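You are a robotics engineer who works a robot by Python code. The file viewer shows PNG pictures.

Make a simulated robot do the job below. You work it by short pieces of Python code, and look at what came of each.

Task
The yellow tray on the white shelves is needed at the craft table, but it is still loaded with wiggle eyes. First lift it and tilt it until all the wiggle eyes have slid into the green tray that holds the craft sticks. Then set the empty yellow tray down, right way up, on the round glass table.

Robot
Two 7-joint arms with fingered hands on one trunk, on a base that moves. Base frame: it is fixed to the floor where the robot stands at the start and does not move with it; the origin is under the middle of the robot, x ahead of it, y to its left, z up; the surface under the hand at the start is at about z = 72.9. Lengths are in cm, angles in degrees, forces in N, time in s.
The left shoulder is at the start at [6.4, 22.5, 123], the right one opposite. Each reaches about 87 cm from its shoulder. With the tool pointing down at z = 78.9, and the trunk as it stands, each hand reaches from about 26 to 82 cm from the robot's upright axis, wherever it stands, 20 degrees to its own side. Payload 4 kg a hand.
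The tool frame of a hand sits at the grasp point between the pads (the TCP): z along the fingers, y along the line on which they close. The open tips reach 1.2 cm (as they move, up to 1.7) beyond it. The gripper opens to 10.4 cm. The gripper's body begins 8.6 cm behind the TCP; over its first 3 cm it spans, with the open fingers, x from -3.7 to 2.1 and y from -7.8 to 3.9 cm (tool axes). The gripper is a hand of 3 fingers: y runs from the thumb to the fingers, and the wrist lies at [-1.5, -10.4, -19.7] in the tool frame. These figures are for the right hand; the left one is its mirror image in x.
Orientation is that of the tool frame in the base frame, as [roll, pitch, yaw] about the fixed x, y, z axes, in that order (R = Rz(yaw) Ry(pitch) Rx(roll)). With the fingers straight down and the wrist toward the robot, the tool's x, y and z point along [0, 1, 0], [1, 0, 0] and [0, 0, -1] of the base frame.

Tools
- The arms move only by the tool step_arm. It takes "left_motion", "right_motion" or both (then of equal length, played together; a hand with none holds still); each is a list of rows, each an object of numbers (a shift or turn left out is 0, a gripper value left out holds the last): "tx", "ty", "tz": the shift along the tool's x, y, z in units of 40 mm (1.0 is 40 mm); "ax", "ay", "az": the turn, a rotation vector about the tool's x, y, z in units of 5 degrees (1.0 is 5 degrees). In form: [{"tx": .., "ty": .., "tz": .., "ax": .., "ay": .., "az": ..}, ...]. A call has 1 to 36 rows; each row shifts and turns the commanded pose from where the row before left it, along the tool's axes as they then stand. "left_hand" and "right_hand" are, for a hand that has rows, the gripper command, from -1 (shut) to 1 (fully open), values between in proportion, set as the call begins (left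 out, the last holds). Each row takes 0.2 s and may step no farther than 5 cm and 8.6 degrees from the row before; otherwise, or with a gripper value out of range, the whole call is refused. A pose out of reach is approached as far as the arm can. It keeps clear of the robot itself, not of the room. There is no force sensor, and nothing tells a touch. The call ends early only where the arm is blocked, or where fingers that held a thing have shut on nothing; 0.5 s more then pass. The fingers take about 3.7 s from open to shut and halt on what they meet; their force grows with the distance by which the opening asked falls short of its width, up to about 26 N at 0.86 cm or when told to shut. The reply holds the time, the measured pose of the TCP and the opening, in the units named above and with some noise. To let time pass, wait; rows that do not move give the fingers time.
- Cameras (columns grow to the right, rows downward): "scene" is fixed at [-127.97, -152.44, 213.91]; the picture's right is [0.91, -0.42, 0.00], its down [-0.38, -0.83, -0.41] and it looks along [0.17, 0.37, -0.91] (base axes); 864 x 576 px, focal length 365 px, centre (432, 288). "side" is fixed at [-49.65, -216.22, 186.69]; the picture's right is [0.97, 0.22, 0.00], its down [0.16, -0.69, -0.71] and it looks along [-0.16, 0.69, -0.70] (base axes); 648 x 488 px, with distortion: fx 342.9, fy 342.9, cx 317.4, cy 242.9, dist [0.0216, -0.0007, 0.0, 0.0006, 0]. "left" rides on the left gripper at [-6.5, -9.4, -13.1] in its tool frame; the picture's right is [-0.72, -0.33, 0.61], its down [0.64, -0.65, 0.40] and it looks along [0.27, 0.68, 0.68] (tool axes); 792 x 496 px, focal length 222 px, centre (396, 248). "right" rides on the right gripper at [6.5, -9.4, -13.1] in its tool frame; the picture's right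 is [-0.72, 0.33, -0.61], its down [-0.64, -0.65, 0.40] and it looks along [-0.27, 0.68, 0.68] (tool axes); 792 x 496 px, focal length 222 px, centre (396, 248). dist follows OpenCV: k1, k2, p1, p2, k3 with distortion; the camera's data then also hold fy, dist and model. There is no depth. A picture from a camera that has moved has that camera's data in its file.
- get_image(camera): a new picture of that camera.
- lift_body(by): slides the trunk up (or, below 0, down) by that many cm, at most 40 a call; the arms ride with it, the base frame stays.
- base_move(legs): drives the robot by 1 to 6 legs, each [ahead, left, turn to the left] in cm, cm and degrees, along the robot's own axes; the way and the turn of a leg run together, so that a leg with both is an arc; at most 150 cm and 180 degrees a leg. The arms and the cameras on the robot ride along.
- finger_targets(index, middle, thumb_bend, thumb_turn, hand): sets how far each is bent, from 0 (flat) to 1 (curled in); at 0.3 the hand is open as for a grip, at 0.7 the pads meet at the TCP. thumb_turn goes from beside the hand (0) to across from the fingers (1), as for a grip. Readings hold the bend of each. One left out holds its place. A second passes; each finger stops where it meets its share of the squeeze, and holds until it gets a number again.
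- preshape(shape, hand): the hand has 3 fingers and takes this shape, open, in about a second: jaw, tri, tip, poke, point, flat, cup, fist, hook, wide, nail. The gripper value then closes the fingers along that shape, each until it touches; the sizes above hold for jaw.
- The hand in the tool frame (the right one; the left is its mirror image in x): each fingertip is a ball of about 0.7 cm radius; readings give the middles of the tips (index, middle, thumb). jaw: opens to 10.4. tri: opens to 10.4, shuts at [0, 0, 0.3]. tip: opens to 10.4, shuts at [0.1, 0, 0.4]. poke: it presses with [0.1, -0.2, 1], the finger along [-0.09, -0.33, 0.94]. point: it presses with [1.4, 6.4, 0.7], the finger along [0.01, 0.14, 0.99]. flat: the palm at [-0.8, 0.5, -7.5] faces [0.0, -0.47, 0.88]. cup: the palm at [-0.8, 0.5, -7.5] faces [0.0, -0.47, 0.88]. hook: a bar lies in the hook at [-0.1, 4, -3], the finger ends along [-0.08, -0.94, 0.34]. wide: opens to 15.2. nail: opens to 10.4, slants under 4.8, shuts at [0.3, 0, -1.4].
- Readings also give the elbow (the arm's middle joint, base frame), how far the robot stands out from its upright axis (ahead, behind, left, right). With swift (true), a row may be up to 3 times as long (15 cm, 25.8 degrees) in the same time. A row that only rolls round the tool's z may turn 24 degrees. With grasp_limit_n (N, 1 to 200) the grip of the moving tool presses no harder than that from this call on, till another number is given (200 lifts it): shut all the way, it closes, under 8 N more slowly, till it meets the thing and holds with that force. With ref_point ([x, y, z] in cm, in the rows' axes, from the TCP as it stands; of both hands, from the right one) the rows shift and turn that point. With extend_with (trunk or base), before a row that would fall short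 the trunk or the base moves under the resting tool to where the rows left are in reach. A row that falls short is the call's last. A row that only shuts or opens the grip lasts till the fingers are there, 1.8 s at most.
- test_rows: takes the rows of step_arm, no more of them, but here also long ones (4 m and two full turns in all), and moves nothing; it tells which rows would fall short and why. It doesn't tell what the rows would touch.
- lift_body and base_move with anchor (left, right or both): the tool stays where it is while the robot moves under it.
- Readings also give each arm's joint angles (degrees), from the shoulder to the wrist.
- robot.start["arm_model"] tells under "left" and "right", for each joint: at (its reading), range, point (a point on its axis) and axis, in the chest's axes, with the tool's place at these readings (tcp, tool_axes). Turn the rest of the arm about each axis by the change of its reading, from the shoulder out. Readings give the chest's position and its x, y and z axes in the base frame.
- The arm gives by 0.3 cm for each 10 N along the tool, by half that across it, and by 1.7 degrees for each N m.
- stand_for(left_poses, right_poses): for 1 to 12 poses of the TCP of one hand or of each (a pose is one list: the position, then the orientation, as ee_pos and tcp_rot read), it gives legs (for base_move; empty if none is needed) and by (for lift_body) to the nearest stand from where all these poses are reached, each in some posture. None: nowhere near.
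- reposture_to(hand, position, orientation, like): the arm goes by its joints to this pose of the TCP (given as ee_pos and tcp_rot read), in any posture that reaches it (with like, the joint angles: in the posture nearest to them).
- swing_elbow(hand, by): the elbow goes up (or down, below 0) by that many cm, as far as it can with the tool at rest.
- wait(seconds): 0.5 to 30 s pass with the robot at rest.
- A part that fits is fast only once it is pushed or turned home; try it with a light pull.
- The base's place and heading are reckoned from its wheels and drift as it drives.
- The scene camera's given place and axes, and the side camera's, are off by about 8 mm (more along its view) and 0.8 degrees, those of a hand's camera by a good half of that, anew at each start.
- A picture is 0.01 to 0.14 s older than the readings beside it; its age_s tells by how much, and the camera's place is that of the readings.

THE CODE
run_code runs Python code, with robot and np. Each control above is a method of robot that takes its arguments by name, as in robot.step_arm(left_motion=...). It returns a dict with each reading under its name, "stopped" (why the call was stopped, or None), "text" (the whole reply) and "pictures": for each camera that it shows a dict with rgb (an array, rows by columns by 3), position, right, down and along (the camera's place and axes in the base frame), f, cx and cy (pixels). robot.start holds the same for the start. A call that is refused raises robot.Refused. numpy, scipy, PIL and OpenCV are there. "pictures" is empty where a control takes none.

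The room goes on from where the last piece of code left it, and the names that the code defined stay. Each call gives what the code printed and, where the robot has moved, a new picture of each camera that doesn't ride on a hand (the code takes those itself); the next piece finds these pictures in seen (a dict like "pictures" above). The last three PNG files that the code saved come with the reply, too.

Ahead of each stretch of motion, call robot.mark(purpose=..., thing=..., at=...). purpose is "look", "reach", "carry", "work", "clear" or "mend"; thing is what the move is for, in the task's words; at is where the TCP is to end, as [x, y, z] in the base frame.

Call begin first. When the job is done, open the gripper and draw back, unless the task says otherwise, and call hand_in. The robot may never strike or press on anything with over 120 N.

Request:
begin()

```text
The code runs in /workdir/runs/start0.
time_s: 0.0
left_ee_pos: [30.38, 3.37, 75.22]
left_tcp_rot: [-180.0, -0.1, 90.0]
left_finger_gap: 10.36
left_shape: jaw
left_bend: [0.3, 0.3, 0.3, 0.97]
left_fingertips: [[-0.54, 5.75, 0.2], [1.1, 5.87, 0.41], [0.0, -5.88, 0.24]]
left_joint angles: [-17.1, 16.7, -52.1, 123.4, -30.4, -75.1, 49.7]
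left_elbow: [-1.45, 28.93, 92.57]
right_ee_pos: [45.85, -38.63, 80.65]
right_tcp_rot: [-179.9, -0.1, 89.9]
right_finger_gap: 10.33
right_shape: jaw
right_bend: [0.3, 0.3, 0.3, 0.97]
right_fingertips: [[0.55, 5.76, 0.25], [-1.13, 5.82, 0.4], [0.0, -5.93, 0.22]]
right_joint angles: [-7.5, 67.6, -19.1, 113.3, 35.2, -45.0, 39.2]
right_elbow: [6.55, -52.01, 109.72]
trunk travel left (down, up): [-64.5, 29.5]
robot x, y, heading: [-0.31, 0.32, -0.1]
stands out: [53.4, 30.6, 36.2, 59.7]
chest position: [0.07, -0.14, 122.95]
chest axes: [[1.0, 0.0, -0.001], [0.0, 1.0, 0.0015], [0.001, -0.0015, 1.0]]
at 0 s; pictures: scene, side
```

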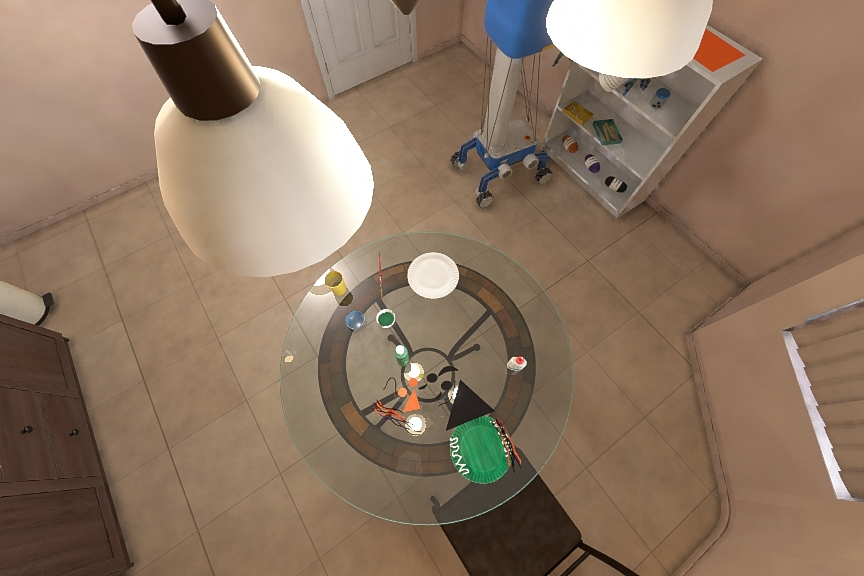

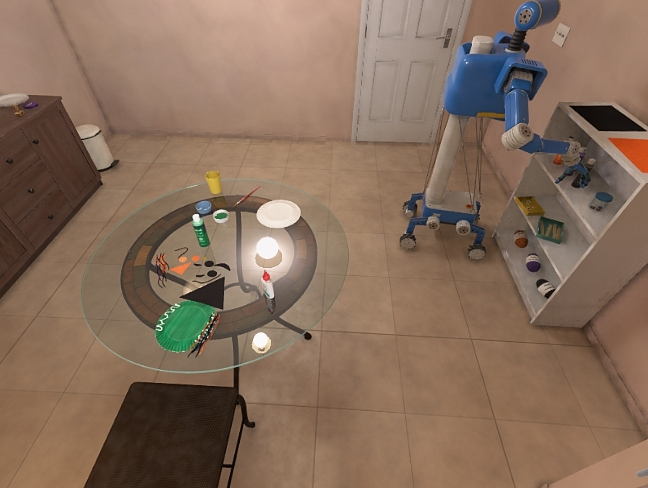

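```python
from PIL import Image
import json
print(robot.start.keys())
print(robot.start['arm_model'])
P={}
for c in ['scene','side','left','right']:
    r=robot.get_image(camera=c)
    P[c]=r['pictures'][c]
    print(c,{k:v for k,v in P[c].items() if k!='rgb'})
def crop(p,box,s,name):
    im=Image.fromarray(p['rgb']).crop(box)
    im=im.resize((int(im.width*s),int(im.height*s)),Image.LANCZOS); im.save(name)
crop(P['scene'],(520,20,780,230),4.5,'a.png')
crop(P['side'],(480,90,648,340),4.5,'b.png')
im=np.vstack([P['left']['rgb'],P['right']['rgb']]);Image.fromarray(im).save('c.png')
```

```text
dict_keys(['stopped', 'text', 'time_s', 'left_ee_pos', 'left_tcp_rot', 'left_finger_gap', 'left_shape', 'left_bend', 'left_fingertips', 'left_joint angles', 'left_elbow', 'right_ee_pos', 'right_tcp_rot', 'right_finger_gap', 'right_shape', 'right_bend', 'right_fingertips', 'right_joint angles', 'right_elbow', 'trunk travel left (down, up)', 'robot x, y, heading', 'stands out', 'chest position', 'chest axes', 'pictures', 'arm_model'])
{'left': {'at': [-17.14, 16.69, -52.12, 123.42, -30.43, -75.08, 49.73], 'range': [[-66.0, 170.0], [-23.0, 147.0], [-147.0, 147.0], [2.0, 144.0], [-164.0, 164.0], [-115.0, 115.0], [-172.0, 172.0]], 'point': [[6.88, 15.68, 0.07], [6.27, 22.66, 0.15], [3.45, 25.28, -8.65], [-1.36, 29.27, -30.36], [5.57, 21.25, -31.55], [19.79, 5.21, -27.8], [23.1, 5.2, -32.19]], 'axis': [[0.0003, -0.9558, -0.2941], [0.9558, 0.0867, -0.2808], [0.2939, -0.2726, 0.9161], [-0.7527, -0.6568, 0.046], [-0.6536, 0.737, -0.1723], [-0.6088, -0.6472, -0.4588], [-0.6027, 0.0013, 0.798]], 'slides': [False, False, False, False, False, False, False], 'tcp': [30.26, 3.67, -47.51], 'tool_axes': [[-0.0001, 1.0, -0.0017], [1.0, 0.0001, 0.0011], [0.0011, -0.0017, -1.0]]}, 'right': {'at': [-7.51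, 67.56, -19.09, 113.3, 35.22, -45.0, 39.19], 'range': [[-66.0, 170.0], [-23.0, 147.0], [-147.0, 147.0], [2.0, 144.0], [-164.0, 164.0], [-115.0, 115.0], [-172.0, 172.0]], 'point': [[6.88, -15.32, 0.12], [6.61, -22.31, 0.14], [5.81, -31.17, -3.46], [6.67, -51.59, -13.11], [16.36, -49.46, -17.05], [35.14, -39.75, -22.16], [38.46, -39.75, -26.55]], 'axis': [[-0.0003, -0.9549, 0.297], [-0.9915, 0.0388, 0.1238], [-0.083, -0.9232, -0.3751], [0.4186, -0.3739, 0.8277], [0.8635, 0.4463, -0.235], [0.5043, -0.7744, 0.3822], [0.6025, -0.0015, -0.7981]], 'slides': [False, False, False, False, False, False, False], 'tcp': [45.61, -38.27, -41.88], 'tool_axes': [[0.0, 1.0, -0.0019], [1.0, 0.0, 0.0009], [0.0009, -0.0019, -1.0]]}}
scene {'position': array([-127.97, -152.44,  213.91]), 'right': array([ 0.9071, -0.4209,  0.    ]), 'down': array([-0.3833, -0.8261, -0.4132]), 'along': array([ 0.1739,  0.3748, -0.9107]), 'f': 365.0, 'cx': 432.0, 'cy': 288.0, 'age_s': 0.066}
side {'position': array([ -49.65, -216.22,  186.69]), 'right': array([0.9748, 0.2232, 0.    ]), 'down': array([ 0.157 , -0.6854, -0.711 ]), 'along': array([-0.1587,  0.6931, -0.7032]), 'f': 342.9, 'cx': 317.4, 'cy': 242.9, 'fy': 342.9, 'dist': array([ 0.0216, -0.0007,  0.    ,  0.0006,  0.    ]), 'model': 'radial', 'age_s': 0.067}
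left {'position': array([20.96, -3.05, 88.23]), 'right': array([-0.3259, -0.7185, -0.6145]), 'down': array([-0.6525,  0.6413, -0.4037]), 'along': array([ 0.6842,  0.2693, -0.6778]), 'f': 222.1, 'cx': 396.0, 'cy': 248.0, 'age_s': 0.029}
right {'position': array([ 36.35, -32.08,  93.74]), 'right': array([ 0.3263, -0.7208,  0.6115]), 'down': array([-0.6536, -0.6394, -0.4049]), 'along': array([ 0.6829, -0.2675, -0.6798]), 'f': 222.1, 'cx': 396.0, 'cy': 248.0, 'age_s': 0.055}
at 0 s; pictures: a.png, b.png, c.png
```

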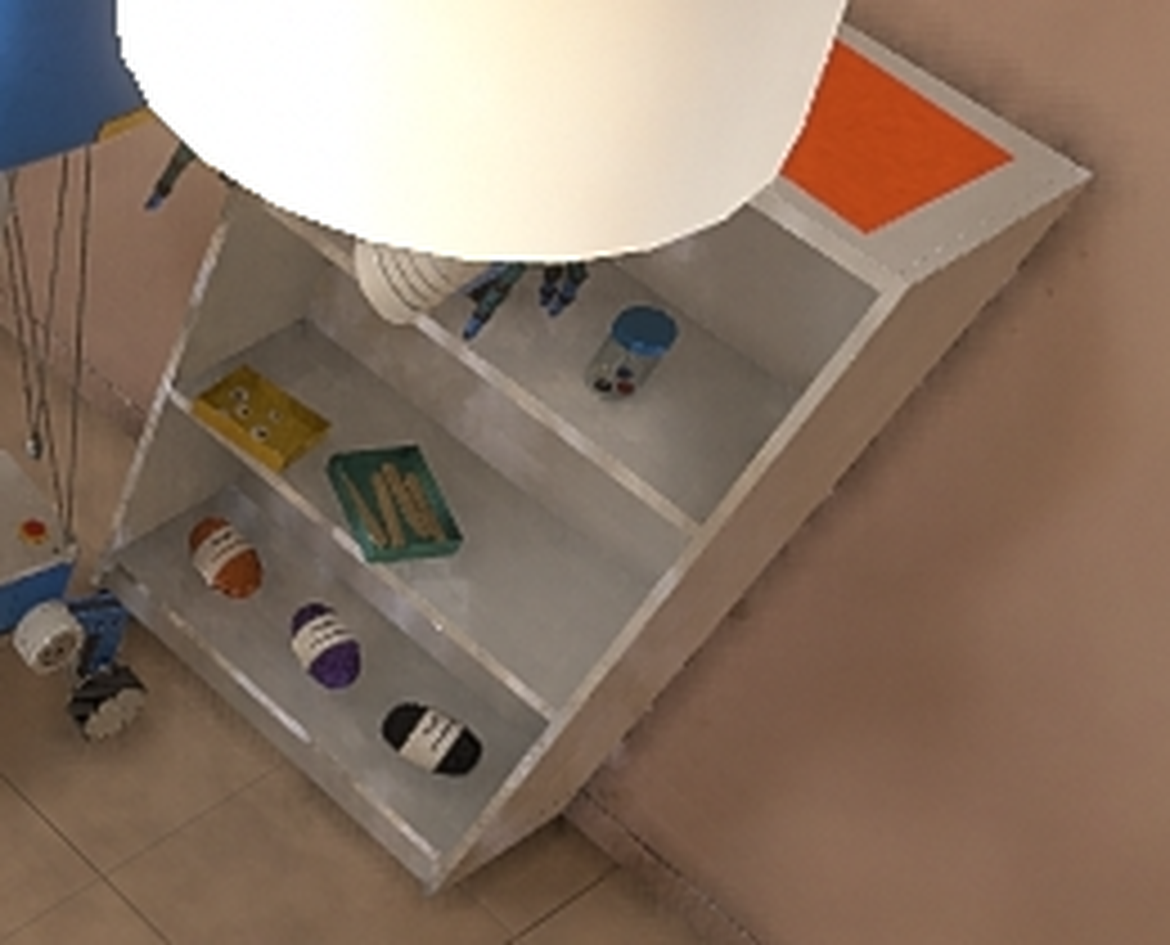

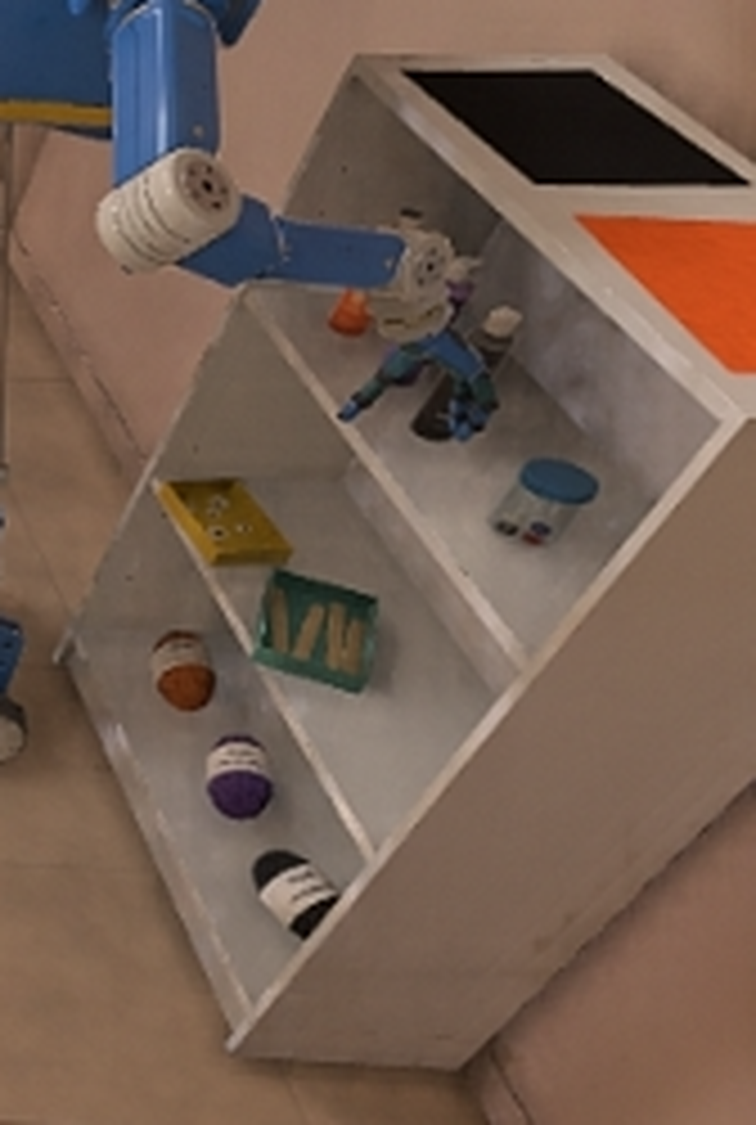

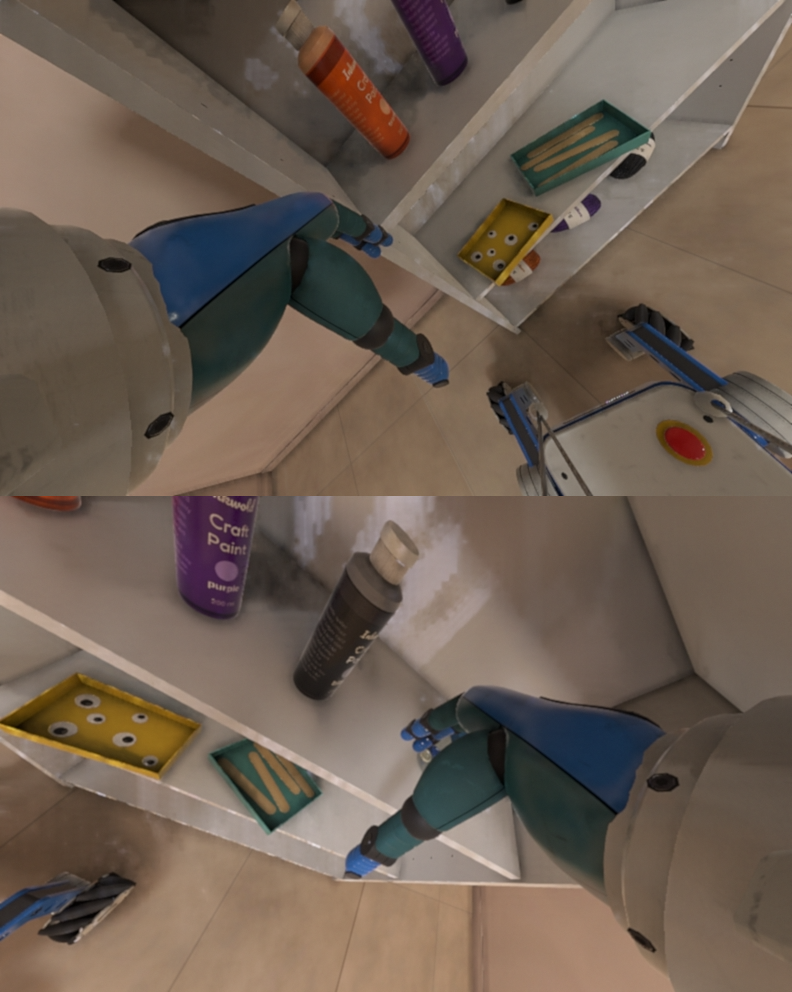

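```python
import cv2
from PIL import ImageDraw
from scipy.spatial.transform import Rotation as Rot
def ray(p,u,v):
    fy=p.get('fy',p['f'])
    x=(u-p['cx'])/p['f']; y=(v-p['cy'])/fy
    if 'dist' in p:
        K=np.array([[p['f'],0,p['cx']],[0,fy,p['cy']],[0,0,1]])
        x,y=cv2.undistortPoints(np.array([[[u,v]]],float),K,np.array(p['dist'],float))[0,0]
    d=x*np.array(p['right'])+y*np.array(p['down'])+np.array(p['along'])
    return np.array(p['position'],float),d/np.linalg.norm(d)
def proj(p,X):
    d=np.array(X,float)-p['position']
    z=d@p['along'];x=d@p['right']/z;y=d@p['down']/z
    if 'dist' in p:
        k1,k2,p1,p2,k3=p['dist'];r2=x*x+y*y;k=1+k1*r2+k2*r2*r2+k3*r2**3
        x,y=x*k+2*p1*x*y+p2*(r2+2*x*x),y*k+p1*(r2+2*y*y)+2*p2*x*y
    return np.array([p['cx']+p['f']*x,p['cy']+p.get('fy',p['f'])*y])
def tri(obs):
    A=np.zeros((3,3));b=np.zeros(3)
    for p,u,v in obs:
        o,d=ray(p,u,v);M=np.eye(3)-np.outer(d,d);A+=M;b+=M@o
    X=np.linalg.solve(A,b)
    return X.round(2),[ (proj(p,X)-[u,v]).round(1) for p,u,v in obs]
def onz(p,u,v,z):
    o,d=ray(p,u,v);return o+d*(z-o[2])/d[2]
def gcrop(p,box,s,name=None,step=10,pts=None,gain=1.0):
    rgb=np.clip(p['rgb'].astype(float)*gain,0,255).astype(np.uint8)
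    im=Image.fromarray(rgb).crop(box)
    im=im.resize((int(im.width*s),int(im.height*s)),Image.BICUBIC)
    d=ImageDraw.Draw(im)
    for u in range((box[0]//step+1)*step,box[2],step):
        x=(u-box[0]+.5)*s; d.line([(x,0),(x,8)],fill='cyan'); d.text((x+2,8),str(u),fill='cyan')
        for v in range((box[1]//step+1)*step,box[3],step):
            y=(v-box[1]+.5)*s; d.point([(x,y),(x+1,y),(x-1,y),(x,y+1),(x,y-1)],fill='cyan')
    for v in range((box[1]//step+1)*step,box[3],step):
        y=(v-box[1]+.5)*s; d.line([(0,y),(8,y)],fill='cyan'); d.text((10,y-5),str(v),fill='cyan')
    if pts is not None:
        for X in pts:
            u,v=proj(p,X); x=(u-box[0]+.5)*s;y=(v-box[1]+.5)*s
            d.ellipse([x-2.5,y-2.5,x+2.5,y+2.5],outline='red')
    if name: im.save(name)
    return im
gcrop(P['left'],(440,180,580,310),8,'a.png',gain=1.4)
gcrop(P['right'],(0,160,220,300),6,'b.png',gain=1.4)
gcrop(P['left'],(495,85,675,215),7,'c.png',gain=1.4)
```

```text
at 0 s; pictures: a.png, b.png, c.png
```

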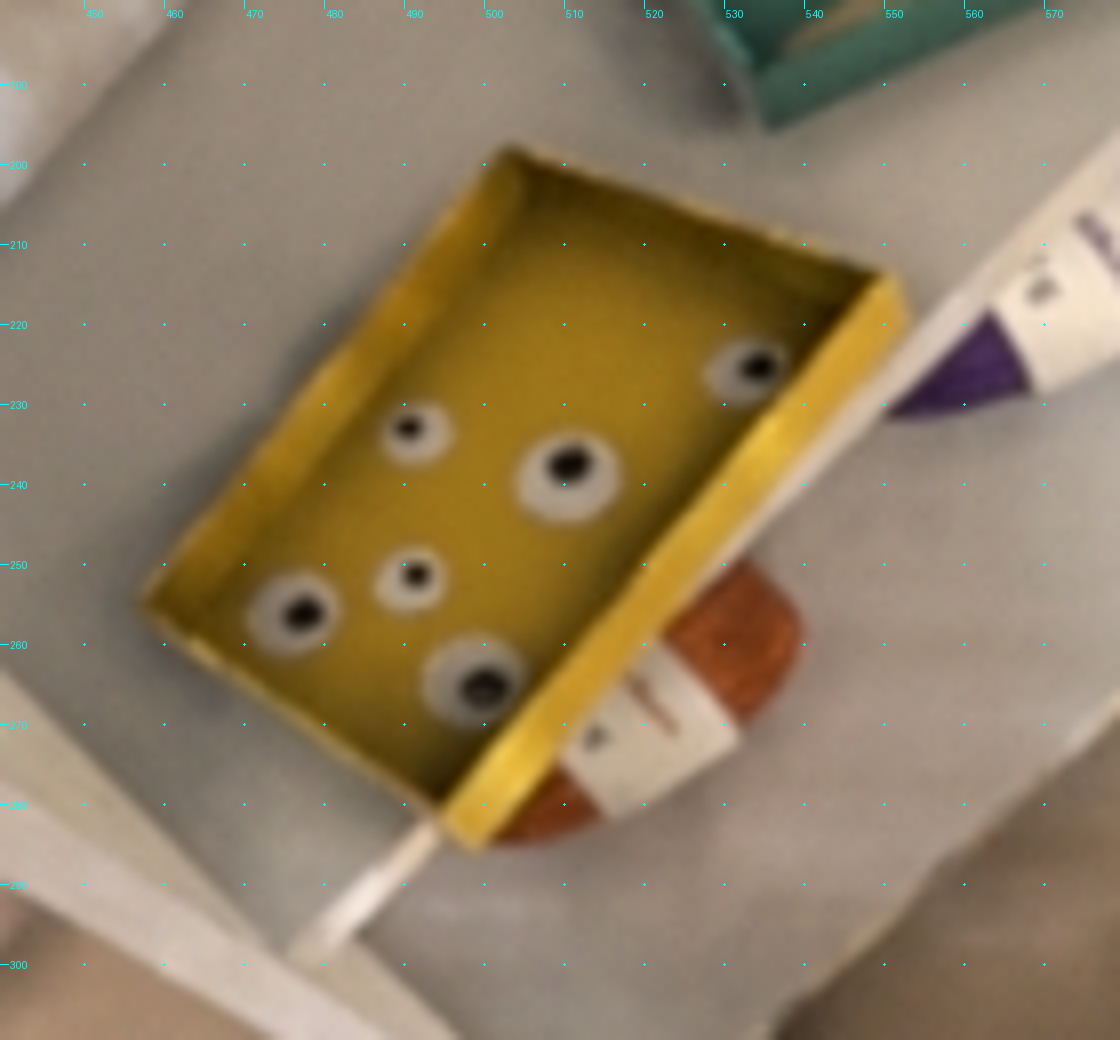

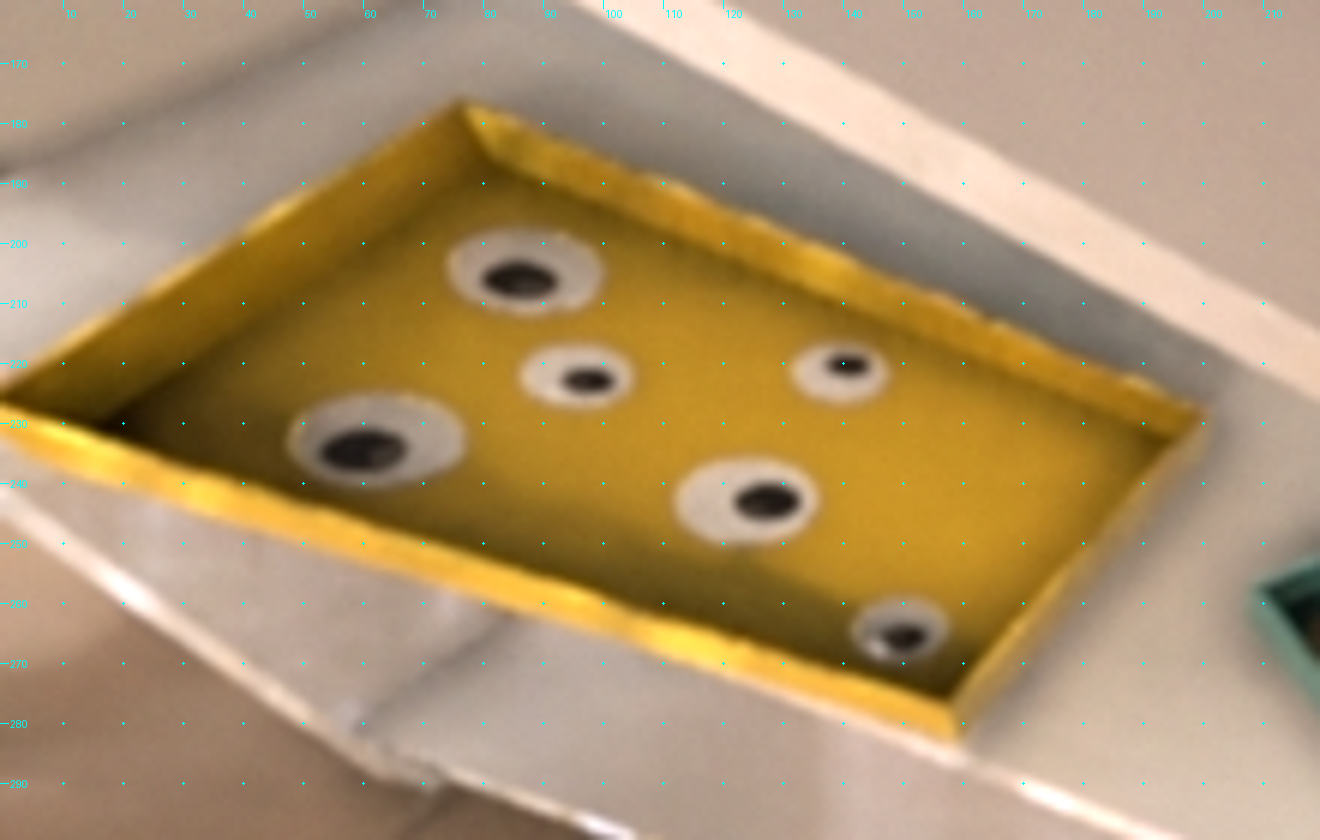

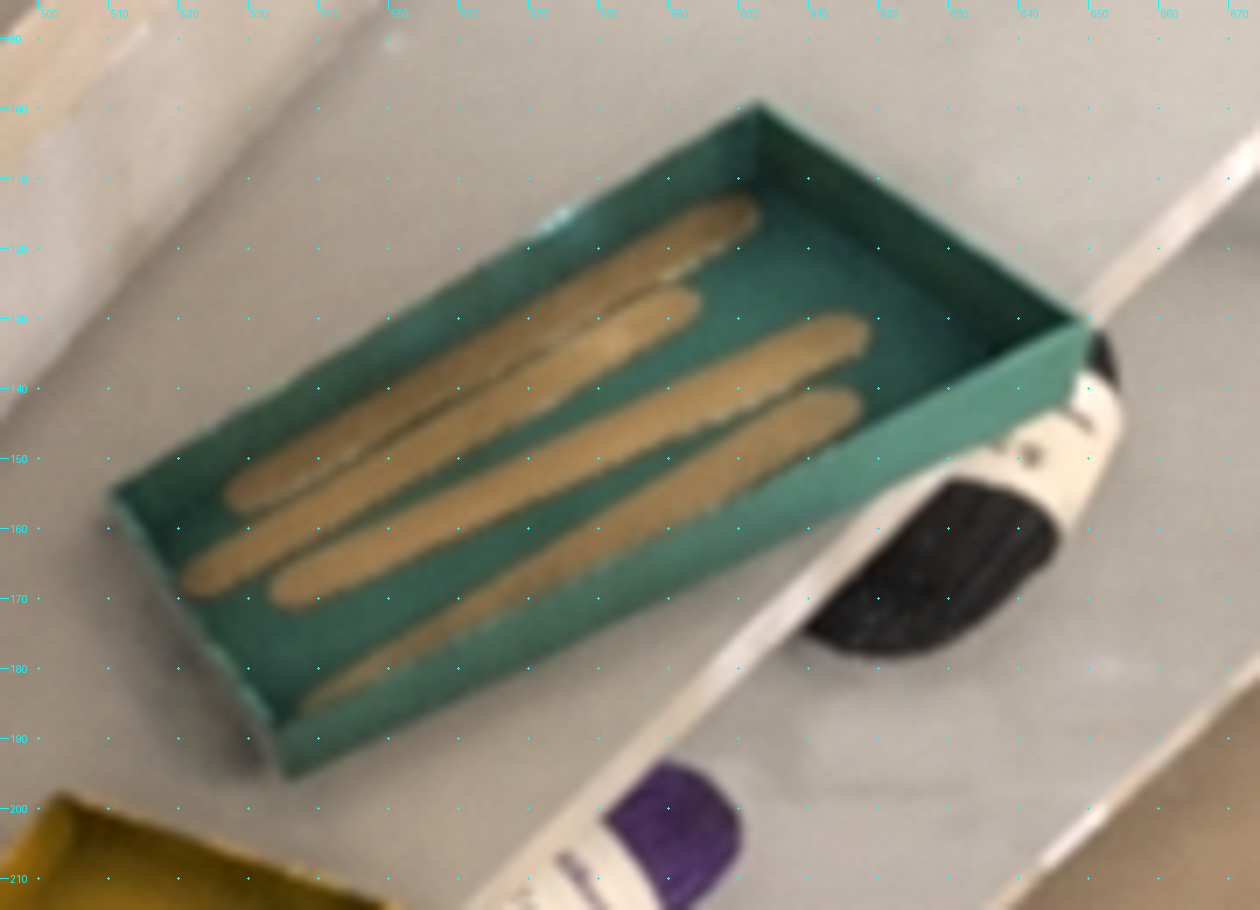

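```python
L,R=P['left'],P['right']
for n,a,b in [('Y back-left',(457,254.5),(76.5,176)),('Y back-right',(503.3,197.7),(200.5,227.7)),('Y front-right',(550,213.8),(157.7,277)),('Y front-left',(494.3,281.5),(-2,226)),
  ('Y fr bottom',(553,220),(159.5,283)),
  ('eye',(510.6,237.6),(127.2,243)),('eye',(477.3,256.2),(86,206)),('eye',(500,265.3),(60,234.5)),('eye',(534.2,225.4),(150,265.5)),('eye',(490.4,232.8),(140.6,220.3)),('eye',(491.4,251.3),(97.5,222.8))]:
    print(n,tri([(L,*a),(R,*b)]))
gcrop(P['right'],(195,225,345,345),8,'a.png',gain=1.4)
gcrop(P['left'],(330,0,792,350),2.8,'b.png',gain=1.3,step=20)
gcrop(P['right'],(0,80,600,420),2.3,'c.png',gain=1.2,step=20)
```

```text
Y back-left (array([50.96,  1.77, 43.92]), [array([-1.1, -0.5]), array([-0.4,  1.6])])
Y back-right (array([ 55.4 , -14.21,  43.59]), [array([-1.4, -0.4]), array([-0.4,  1.6])])
Y front-right (array([ 45.08, -16.98,  43.67]), [array([-1.3, -0.3]), array([-0.5,  1.3])])
Y front-left (array([40.82, -0.77, 43.44]), [array([-1.5, -0.7]), array([-1. ,  2.2])])
Y fr bottom (array([ 44.94, -17.14,  41.15]), [array([-1.2, -0.3]), array([-0.4,  1.2])])
eye (array([47.38, -9.26, 41.44]), [array([-1. , -0.4]), array([-0.4,  1.2])])
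eye (array([48.75, -1.41, 41.47]), [array([-1. , -0.4]), array([-0.4,  1.4])])
eye (array([43.72, -3.75, 41.5 ]), [array([-1.1, -0.5]), array([-0.6,  1.5])])
eye (array([ 46.32, -14.12,  41.45]), [array([-1.1, -0.4]), array([-0.4,  1.3])])
eye (array([51.44, -7.07, 41.48]), [array([-0.8, -0.3]), array([-0.3,  1. ])])
eye (array([47.6 , -4.42, 41.4 ]), [array([-1. , -0.4]), array([-0.4,  1.4])])
at 0 s; pictures: a.png, b.png, c.png
```

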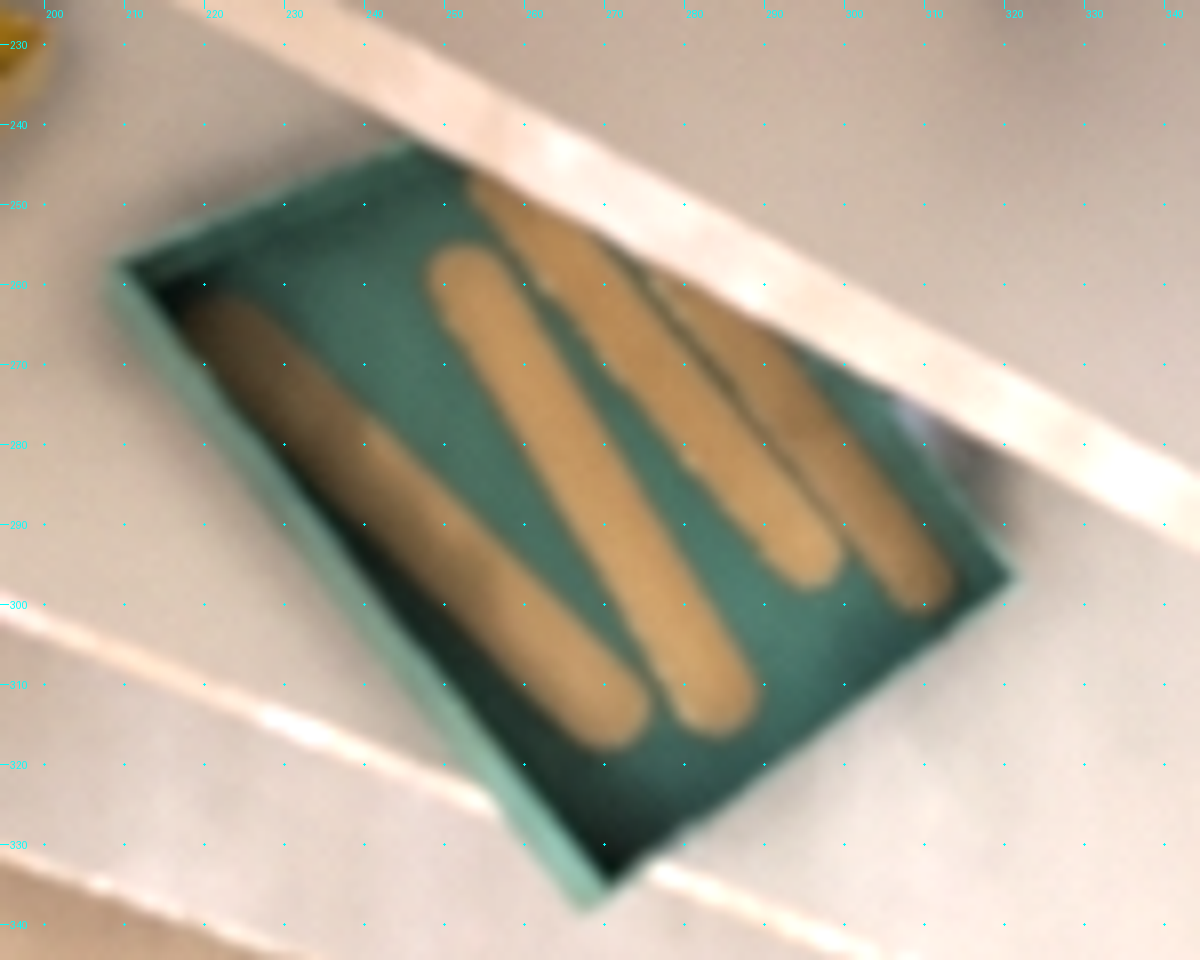

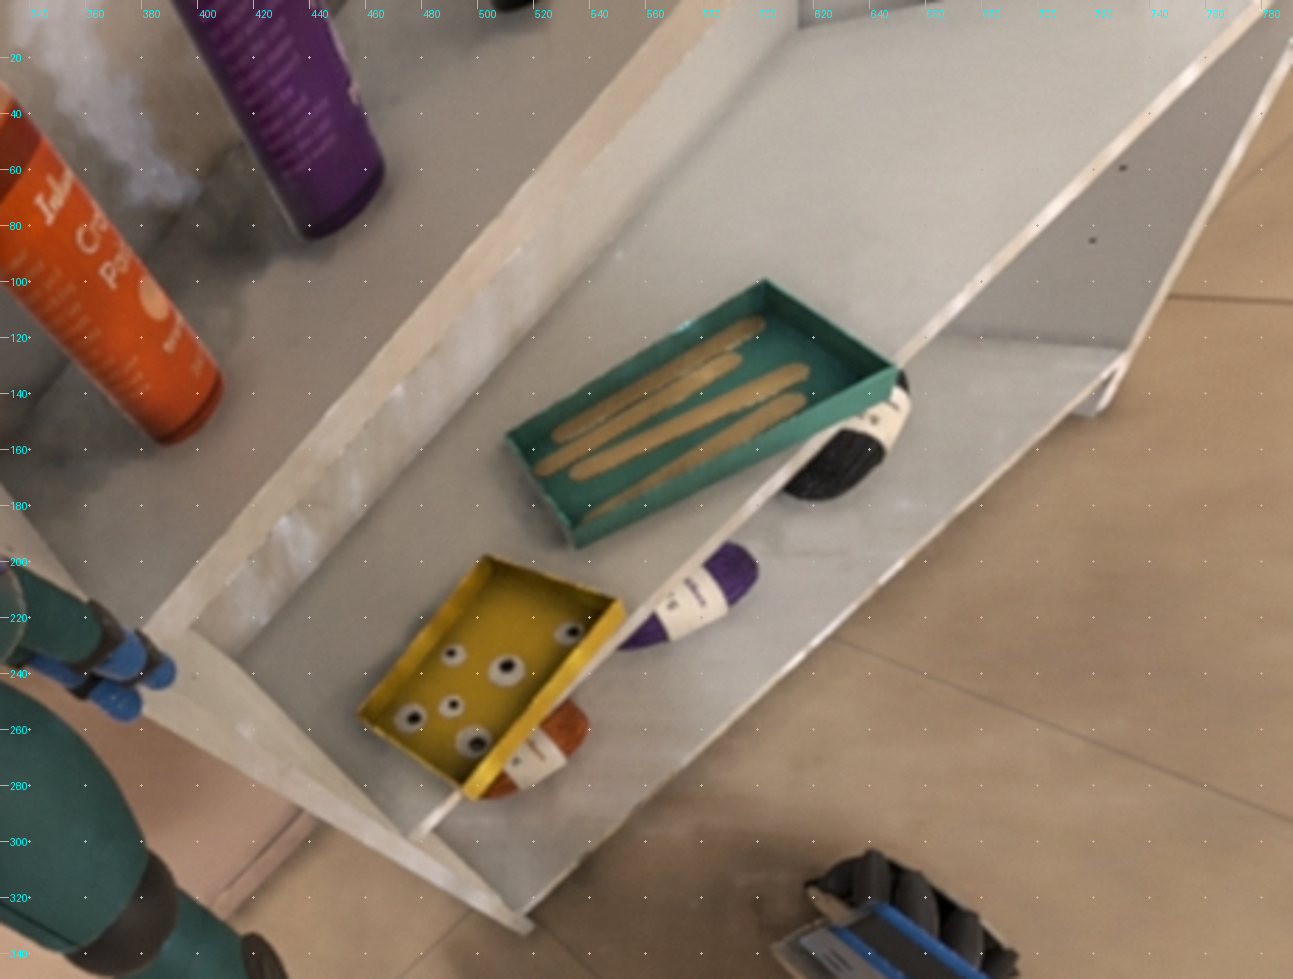

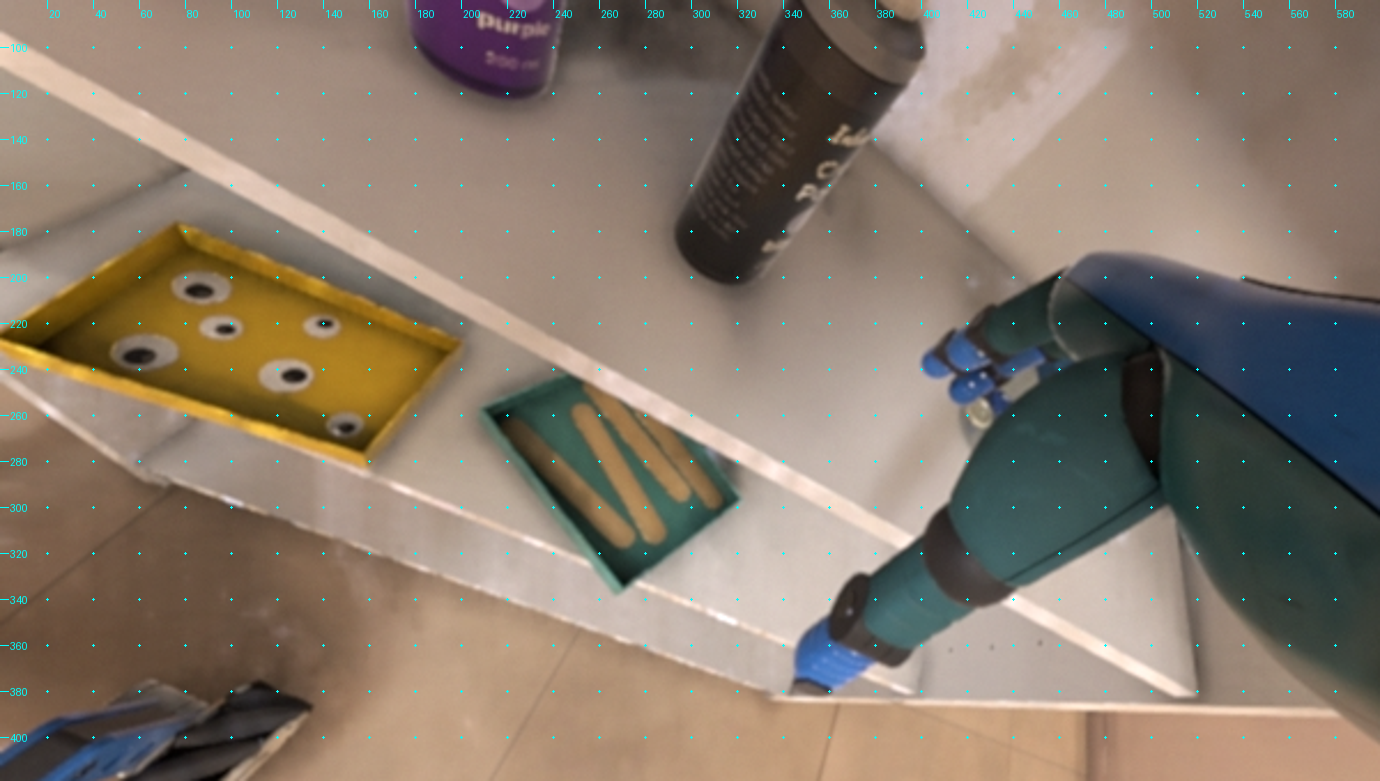

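```python
for n,a,b in [('G front-left',(534.5,188.5),(209,257.5)),('G front-right',(649.5,130.3),(270.5,335.5)),('G back-right',(603,98.7),(321.5,296.5)),('G fr bot',(647.5,141.5),(267.5,338.3)),('G fl bot',(536,195.7),(207.5,261))]:
    print(n,tri([(L,*a),(R,*b)]))
print('G back-left',onz(L,510,155,44.3))
print('shelf mid front', [onz(L,u,v,41).round(1) for u,v in [(477,297),(560,216),(650,126),(775,0)]],[onz(R,u,v,41).round(1) for u,v in [(0,239),(160,283),(230,312),(300,340),(396,379)]])
print('shelf mid back', [onz(L,u,v,41).round(1) for u,v in [(414,233),(520,120),(614,10)]])
print('shelf top front', [onz(L,u,v,72.9).round(1) for u,v in [(382,222),(478,110),(572,0)]],[onz(R,u,v,72.9).round(1) for u,v in [(0,93),(218,224),(518,381)]])
print('shelf top front lower', [onz(L,u,v,71.1).round(1) for u,v in [(396,224),(589,0)]],[onz(R,u,v,71.1).round(1) for u,v in [(0,107),(511,381)]])
print('floor', onz(L,518,333,0),onz(L,723,147,0),onz(R,336,383,0))
S,D=P['scene'],P['side']
gcrop(S,(265,215,595,535),3.8,'a.png',step=20)
gcrop(D,(65,150,375,400),4,'b.png',step=20)
```

```text
G front-left (array([ 51.82, -19.34,  43.74]), [array([-1.2, -0.3]), array([-0.3,  1.2])])
G front-right (array([ 46.29, -36.92,  43.8 ]), [array([-2.1,  0. ]), array([-0.3,  1.4])])
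G back-right (array([ 58.21, -40.62,  43.93]), [array([-1.1, -0. ]), array([-0.1,  0.8])])
G fr bot (array([ 46.23, -37.02,  41.08]), [array([-1.4, -0. ]), array([-0.2,  1. ])])
G fl bot (array([ 51.82, -19.11,  41.37]), [array([-1.5, -0.4]), array([-0.4,  1.5])])
G back-left [ 63.07625113 -22.66650005  44.3       ]
shelf mid front [array([41.,  4., 41.]), array([ 44.6, -18.6,  41. ]), array([ 48.3, -39.9,  41. ]), array([ 52.7, -65. ,  41. ])] [array([40.2, -0.7, 41. ]), array([ 45.2, -17. ,  41. ]), array([ 46.9, -28.4,  41. ]), array([ 49.2, -42.6,  41. ]), array([ 53.4, -69.1,  41. ])]
shelf mid back [array([68.3,  8.3, 41. ]), array([ 73.6, -33.1,  41. ]), array([ 80.2, -65.6,  41. ])]
shelf top front [array([41.2,  3.2, 72.9]), array([ 43.7, -12.3,  72.9]), array([ 45.7, -24.9,  72.9])] [array([ 44.2, -11.6,  72.9]), array([ 45.5, -25.1,  72.9]), array([ 53.1, -69.3,  72.9])]
shelf top front lower [array([41.3,  2.4, 71.1]), array([ 46.4, -27.2,  71.1])] [array([ 44.1, -10.8,  71.1]), array([ 53.6, -70.3,  71.1])]
floor [40.22712389  6.00484381  0.        ] [ 52.56361915 -71.17586337   0.        ] [ 5.33151763e+01 -7.17223538e+01 -1.42108547e-14]
at 0 s; pictures: a.png, b.png
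```

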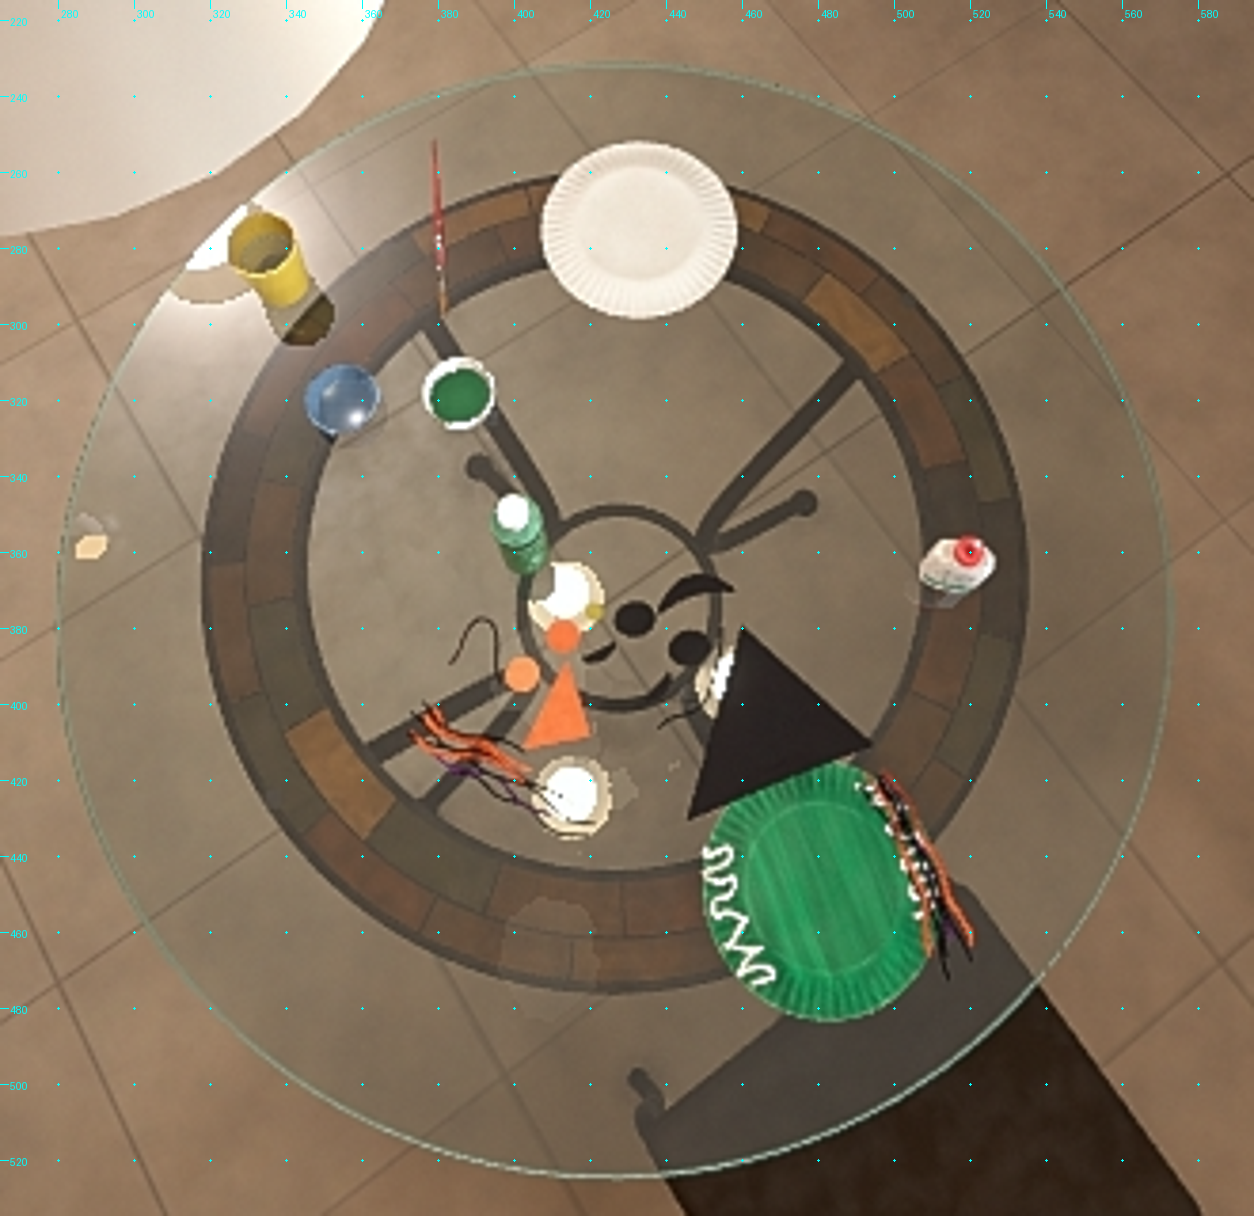

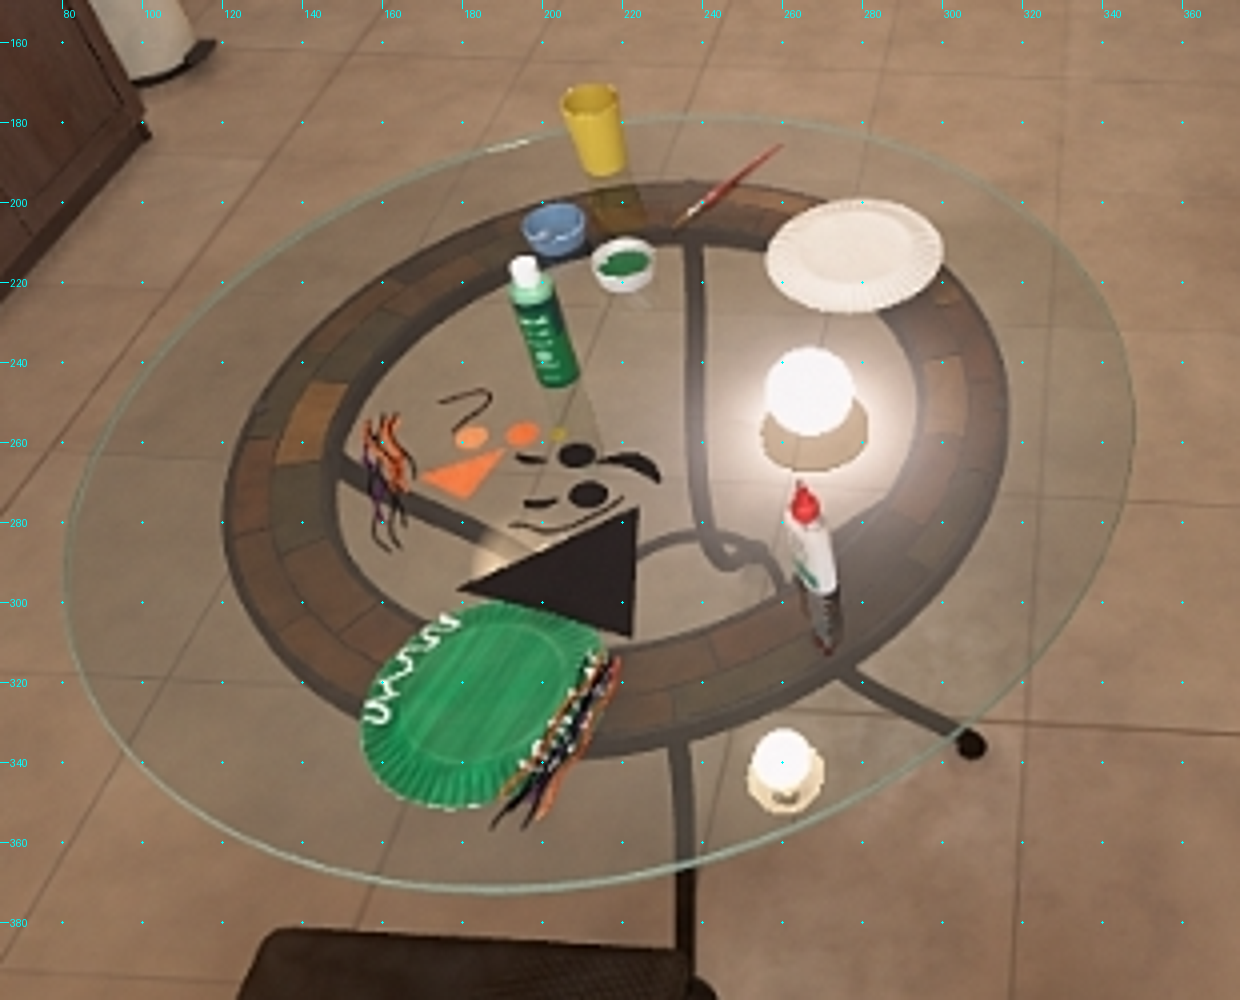

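```python
for n,a,b in [('tri top',(459.7,379.3),(224,276)),('tri left',(445.7,430.3),(178.3,296.7)),('tri right',(494.5,410.5),(222.7,309)),('eye1',(431.5,377.3),(208.6,263.2)),('eye2',(446,385),(211.5,273)),('or1',(412.7,382),(195,257.8)),('or2',(402,392),(182.2,258.7)),('brush',(379,251.5),(260,185.5)),('plate',(433,275),(278.3,213)),('glue tip',(520,359.5),(264.5,270)),('foot',(476.5,347),(307.3,335.7))]:
    print(n,tri([(S,*a),(D,*b)]))
for z in (73,74,75,76):
  for cam,pts in ((S,[(430,231.3),(573,375),(427,524.3),(280,385),(540,469),(300,455),(520,265)]),(D,[(243,178.7),(348.3,255),(190,372),(80.5,292),(300,335),(112,346)])):
    Q=np.array([onz(cam,u,v,z)[:2] for u,v in pts]);A=np.c_[2*Q,np.ones(len(Q))];s=np.linalg.lstsq(A,(Q**2).sum(1),rcond=None)[0]
    print(z,s[:2].round(1),np.sqrt(s[2]+s[0]**2+s[1]**2).round(1))
Yc=np.array([[50.96,1.77,43.7],[55.4,-14.21,43.6],[45.08,-16.98,43.6],[40.82,-.77,43.5]])
Gc=np.array([[51.82,-19.34,43.8],[46.29,-36.92,43.8],[58.21,-40.62,43.8],[63.6,-23,43.8]])
a=gcrop(S,(550,90,635,155),9,pts=list(Yc)+list(Gc),gain=1.3);b=gcrop(D,(500,185,585,250),9,pts=list(Yc)+list(Gc),gain=1.3)
Image.fromarray(np.vstack([np.array(a),np.array(b)])).save('a.png')
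gcrop(D,(390,0,600,270),4,'b.png',step=20)
```

```text
tri top (array([-108.26, -134.22,   75.53]), [array([-0.4,  1.3]), array([ 1. , -0.7])])
tri left (array([-120.93, -148.29,   76.11]), [array([-0.5,  2.3]), array([ 1.9, -1.1])])
tri right (array([-101.91, -149.53,   75.44]), [array([-0.4,  1.7]), array([ 1.4, -0.9])])
eye1 (array([-117.55, -129.19,   75.81]), [array([-0.4,  1.4]), array([ 1.1, -0.7])])
eye2 (array([-113.88, -134.03,   75.82]), [array([-0.4,  1.5]), array([ 1.1, -0.7])])
or1 (array([-124.59, -127.84,   76.1 ]), [array([-0.4,  1.3]), array([ 1. , -0.6])])
or2 (array([-129.65, -129.57,   76.19]), [array([-0.4,  1.5]), array([ 1.2, -0.7])])
brush (array([-115.33,  -70.5 ,   76.31]), [array([-0.1,  0.3]), array([ 0.2, -0.2])])
plate (array([-98.69, -90.31,  75.73]), [array([-0. ,  0.1]), array([ 0.1, -0. ])])
glue tip (array([ -87.89, -138.35,   88.84]), [array([ 0. , -0.1]), array([-0.1,  0.1])])
foot (array([-7.9600e+01, -1.1122e+02, -9.0000e-02]), [array([-0.2,  0.8]), array([ 0.6, -0.5])])
73 [-115.1 -119.2] 56.7
73 [-116.9 -118.3] 57.7
74 [-115.1 -119.5] 56.3
74 [-116.3 -119.2] 57.2
75 [-115.2 -119.7] 55.9
75 [-115.7 -120. ] 56.7
76 [-115.3 -119.9] 55.5
76 [-115.1 -120.9] 56.2
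at 0 s; pictures: a.png, b.png
```

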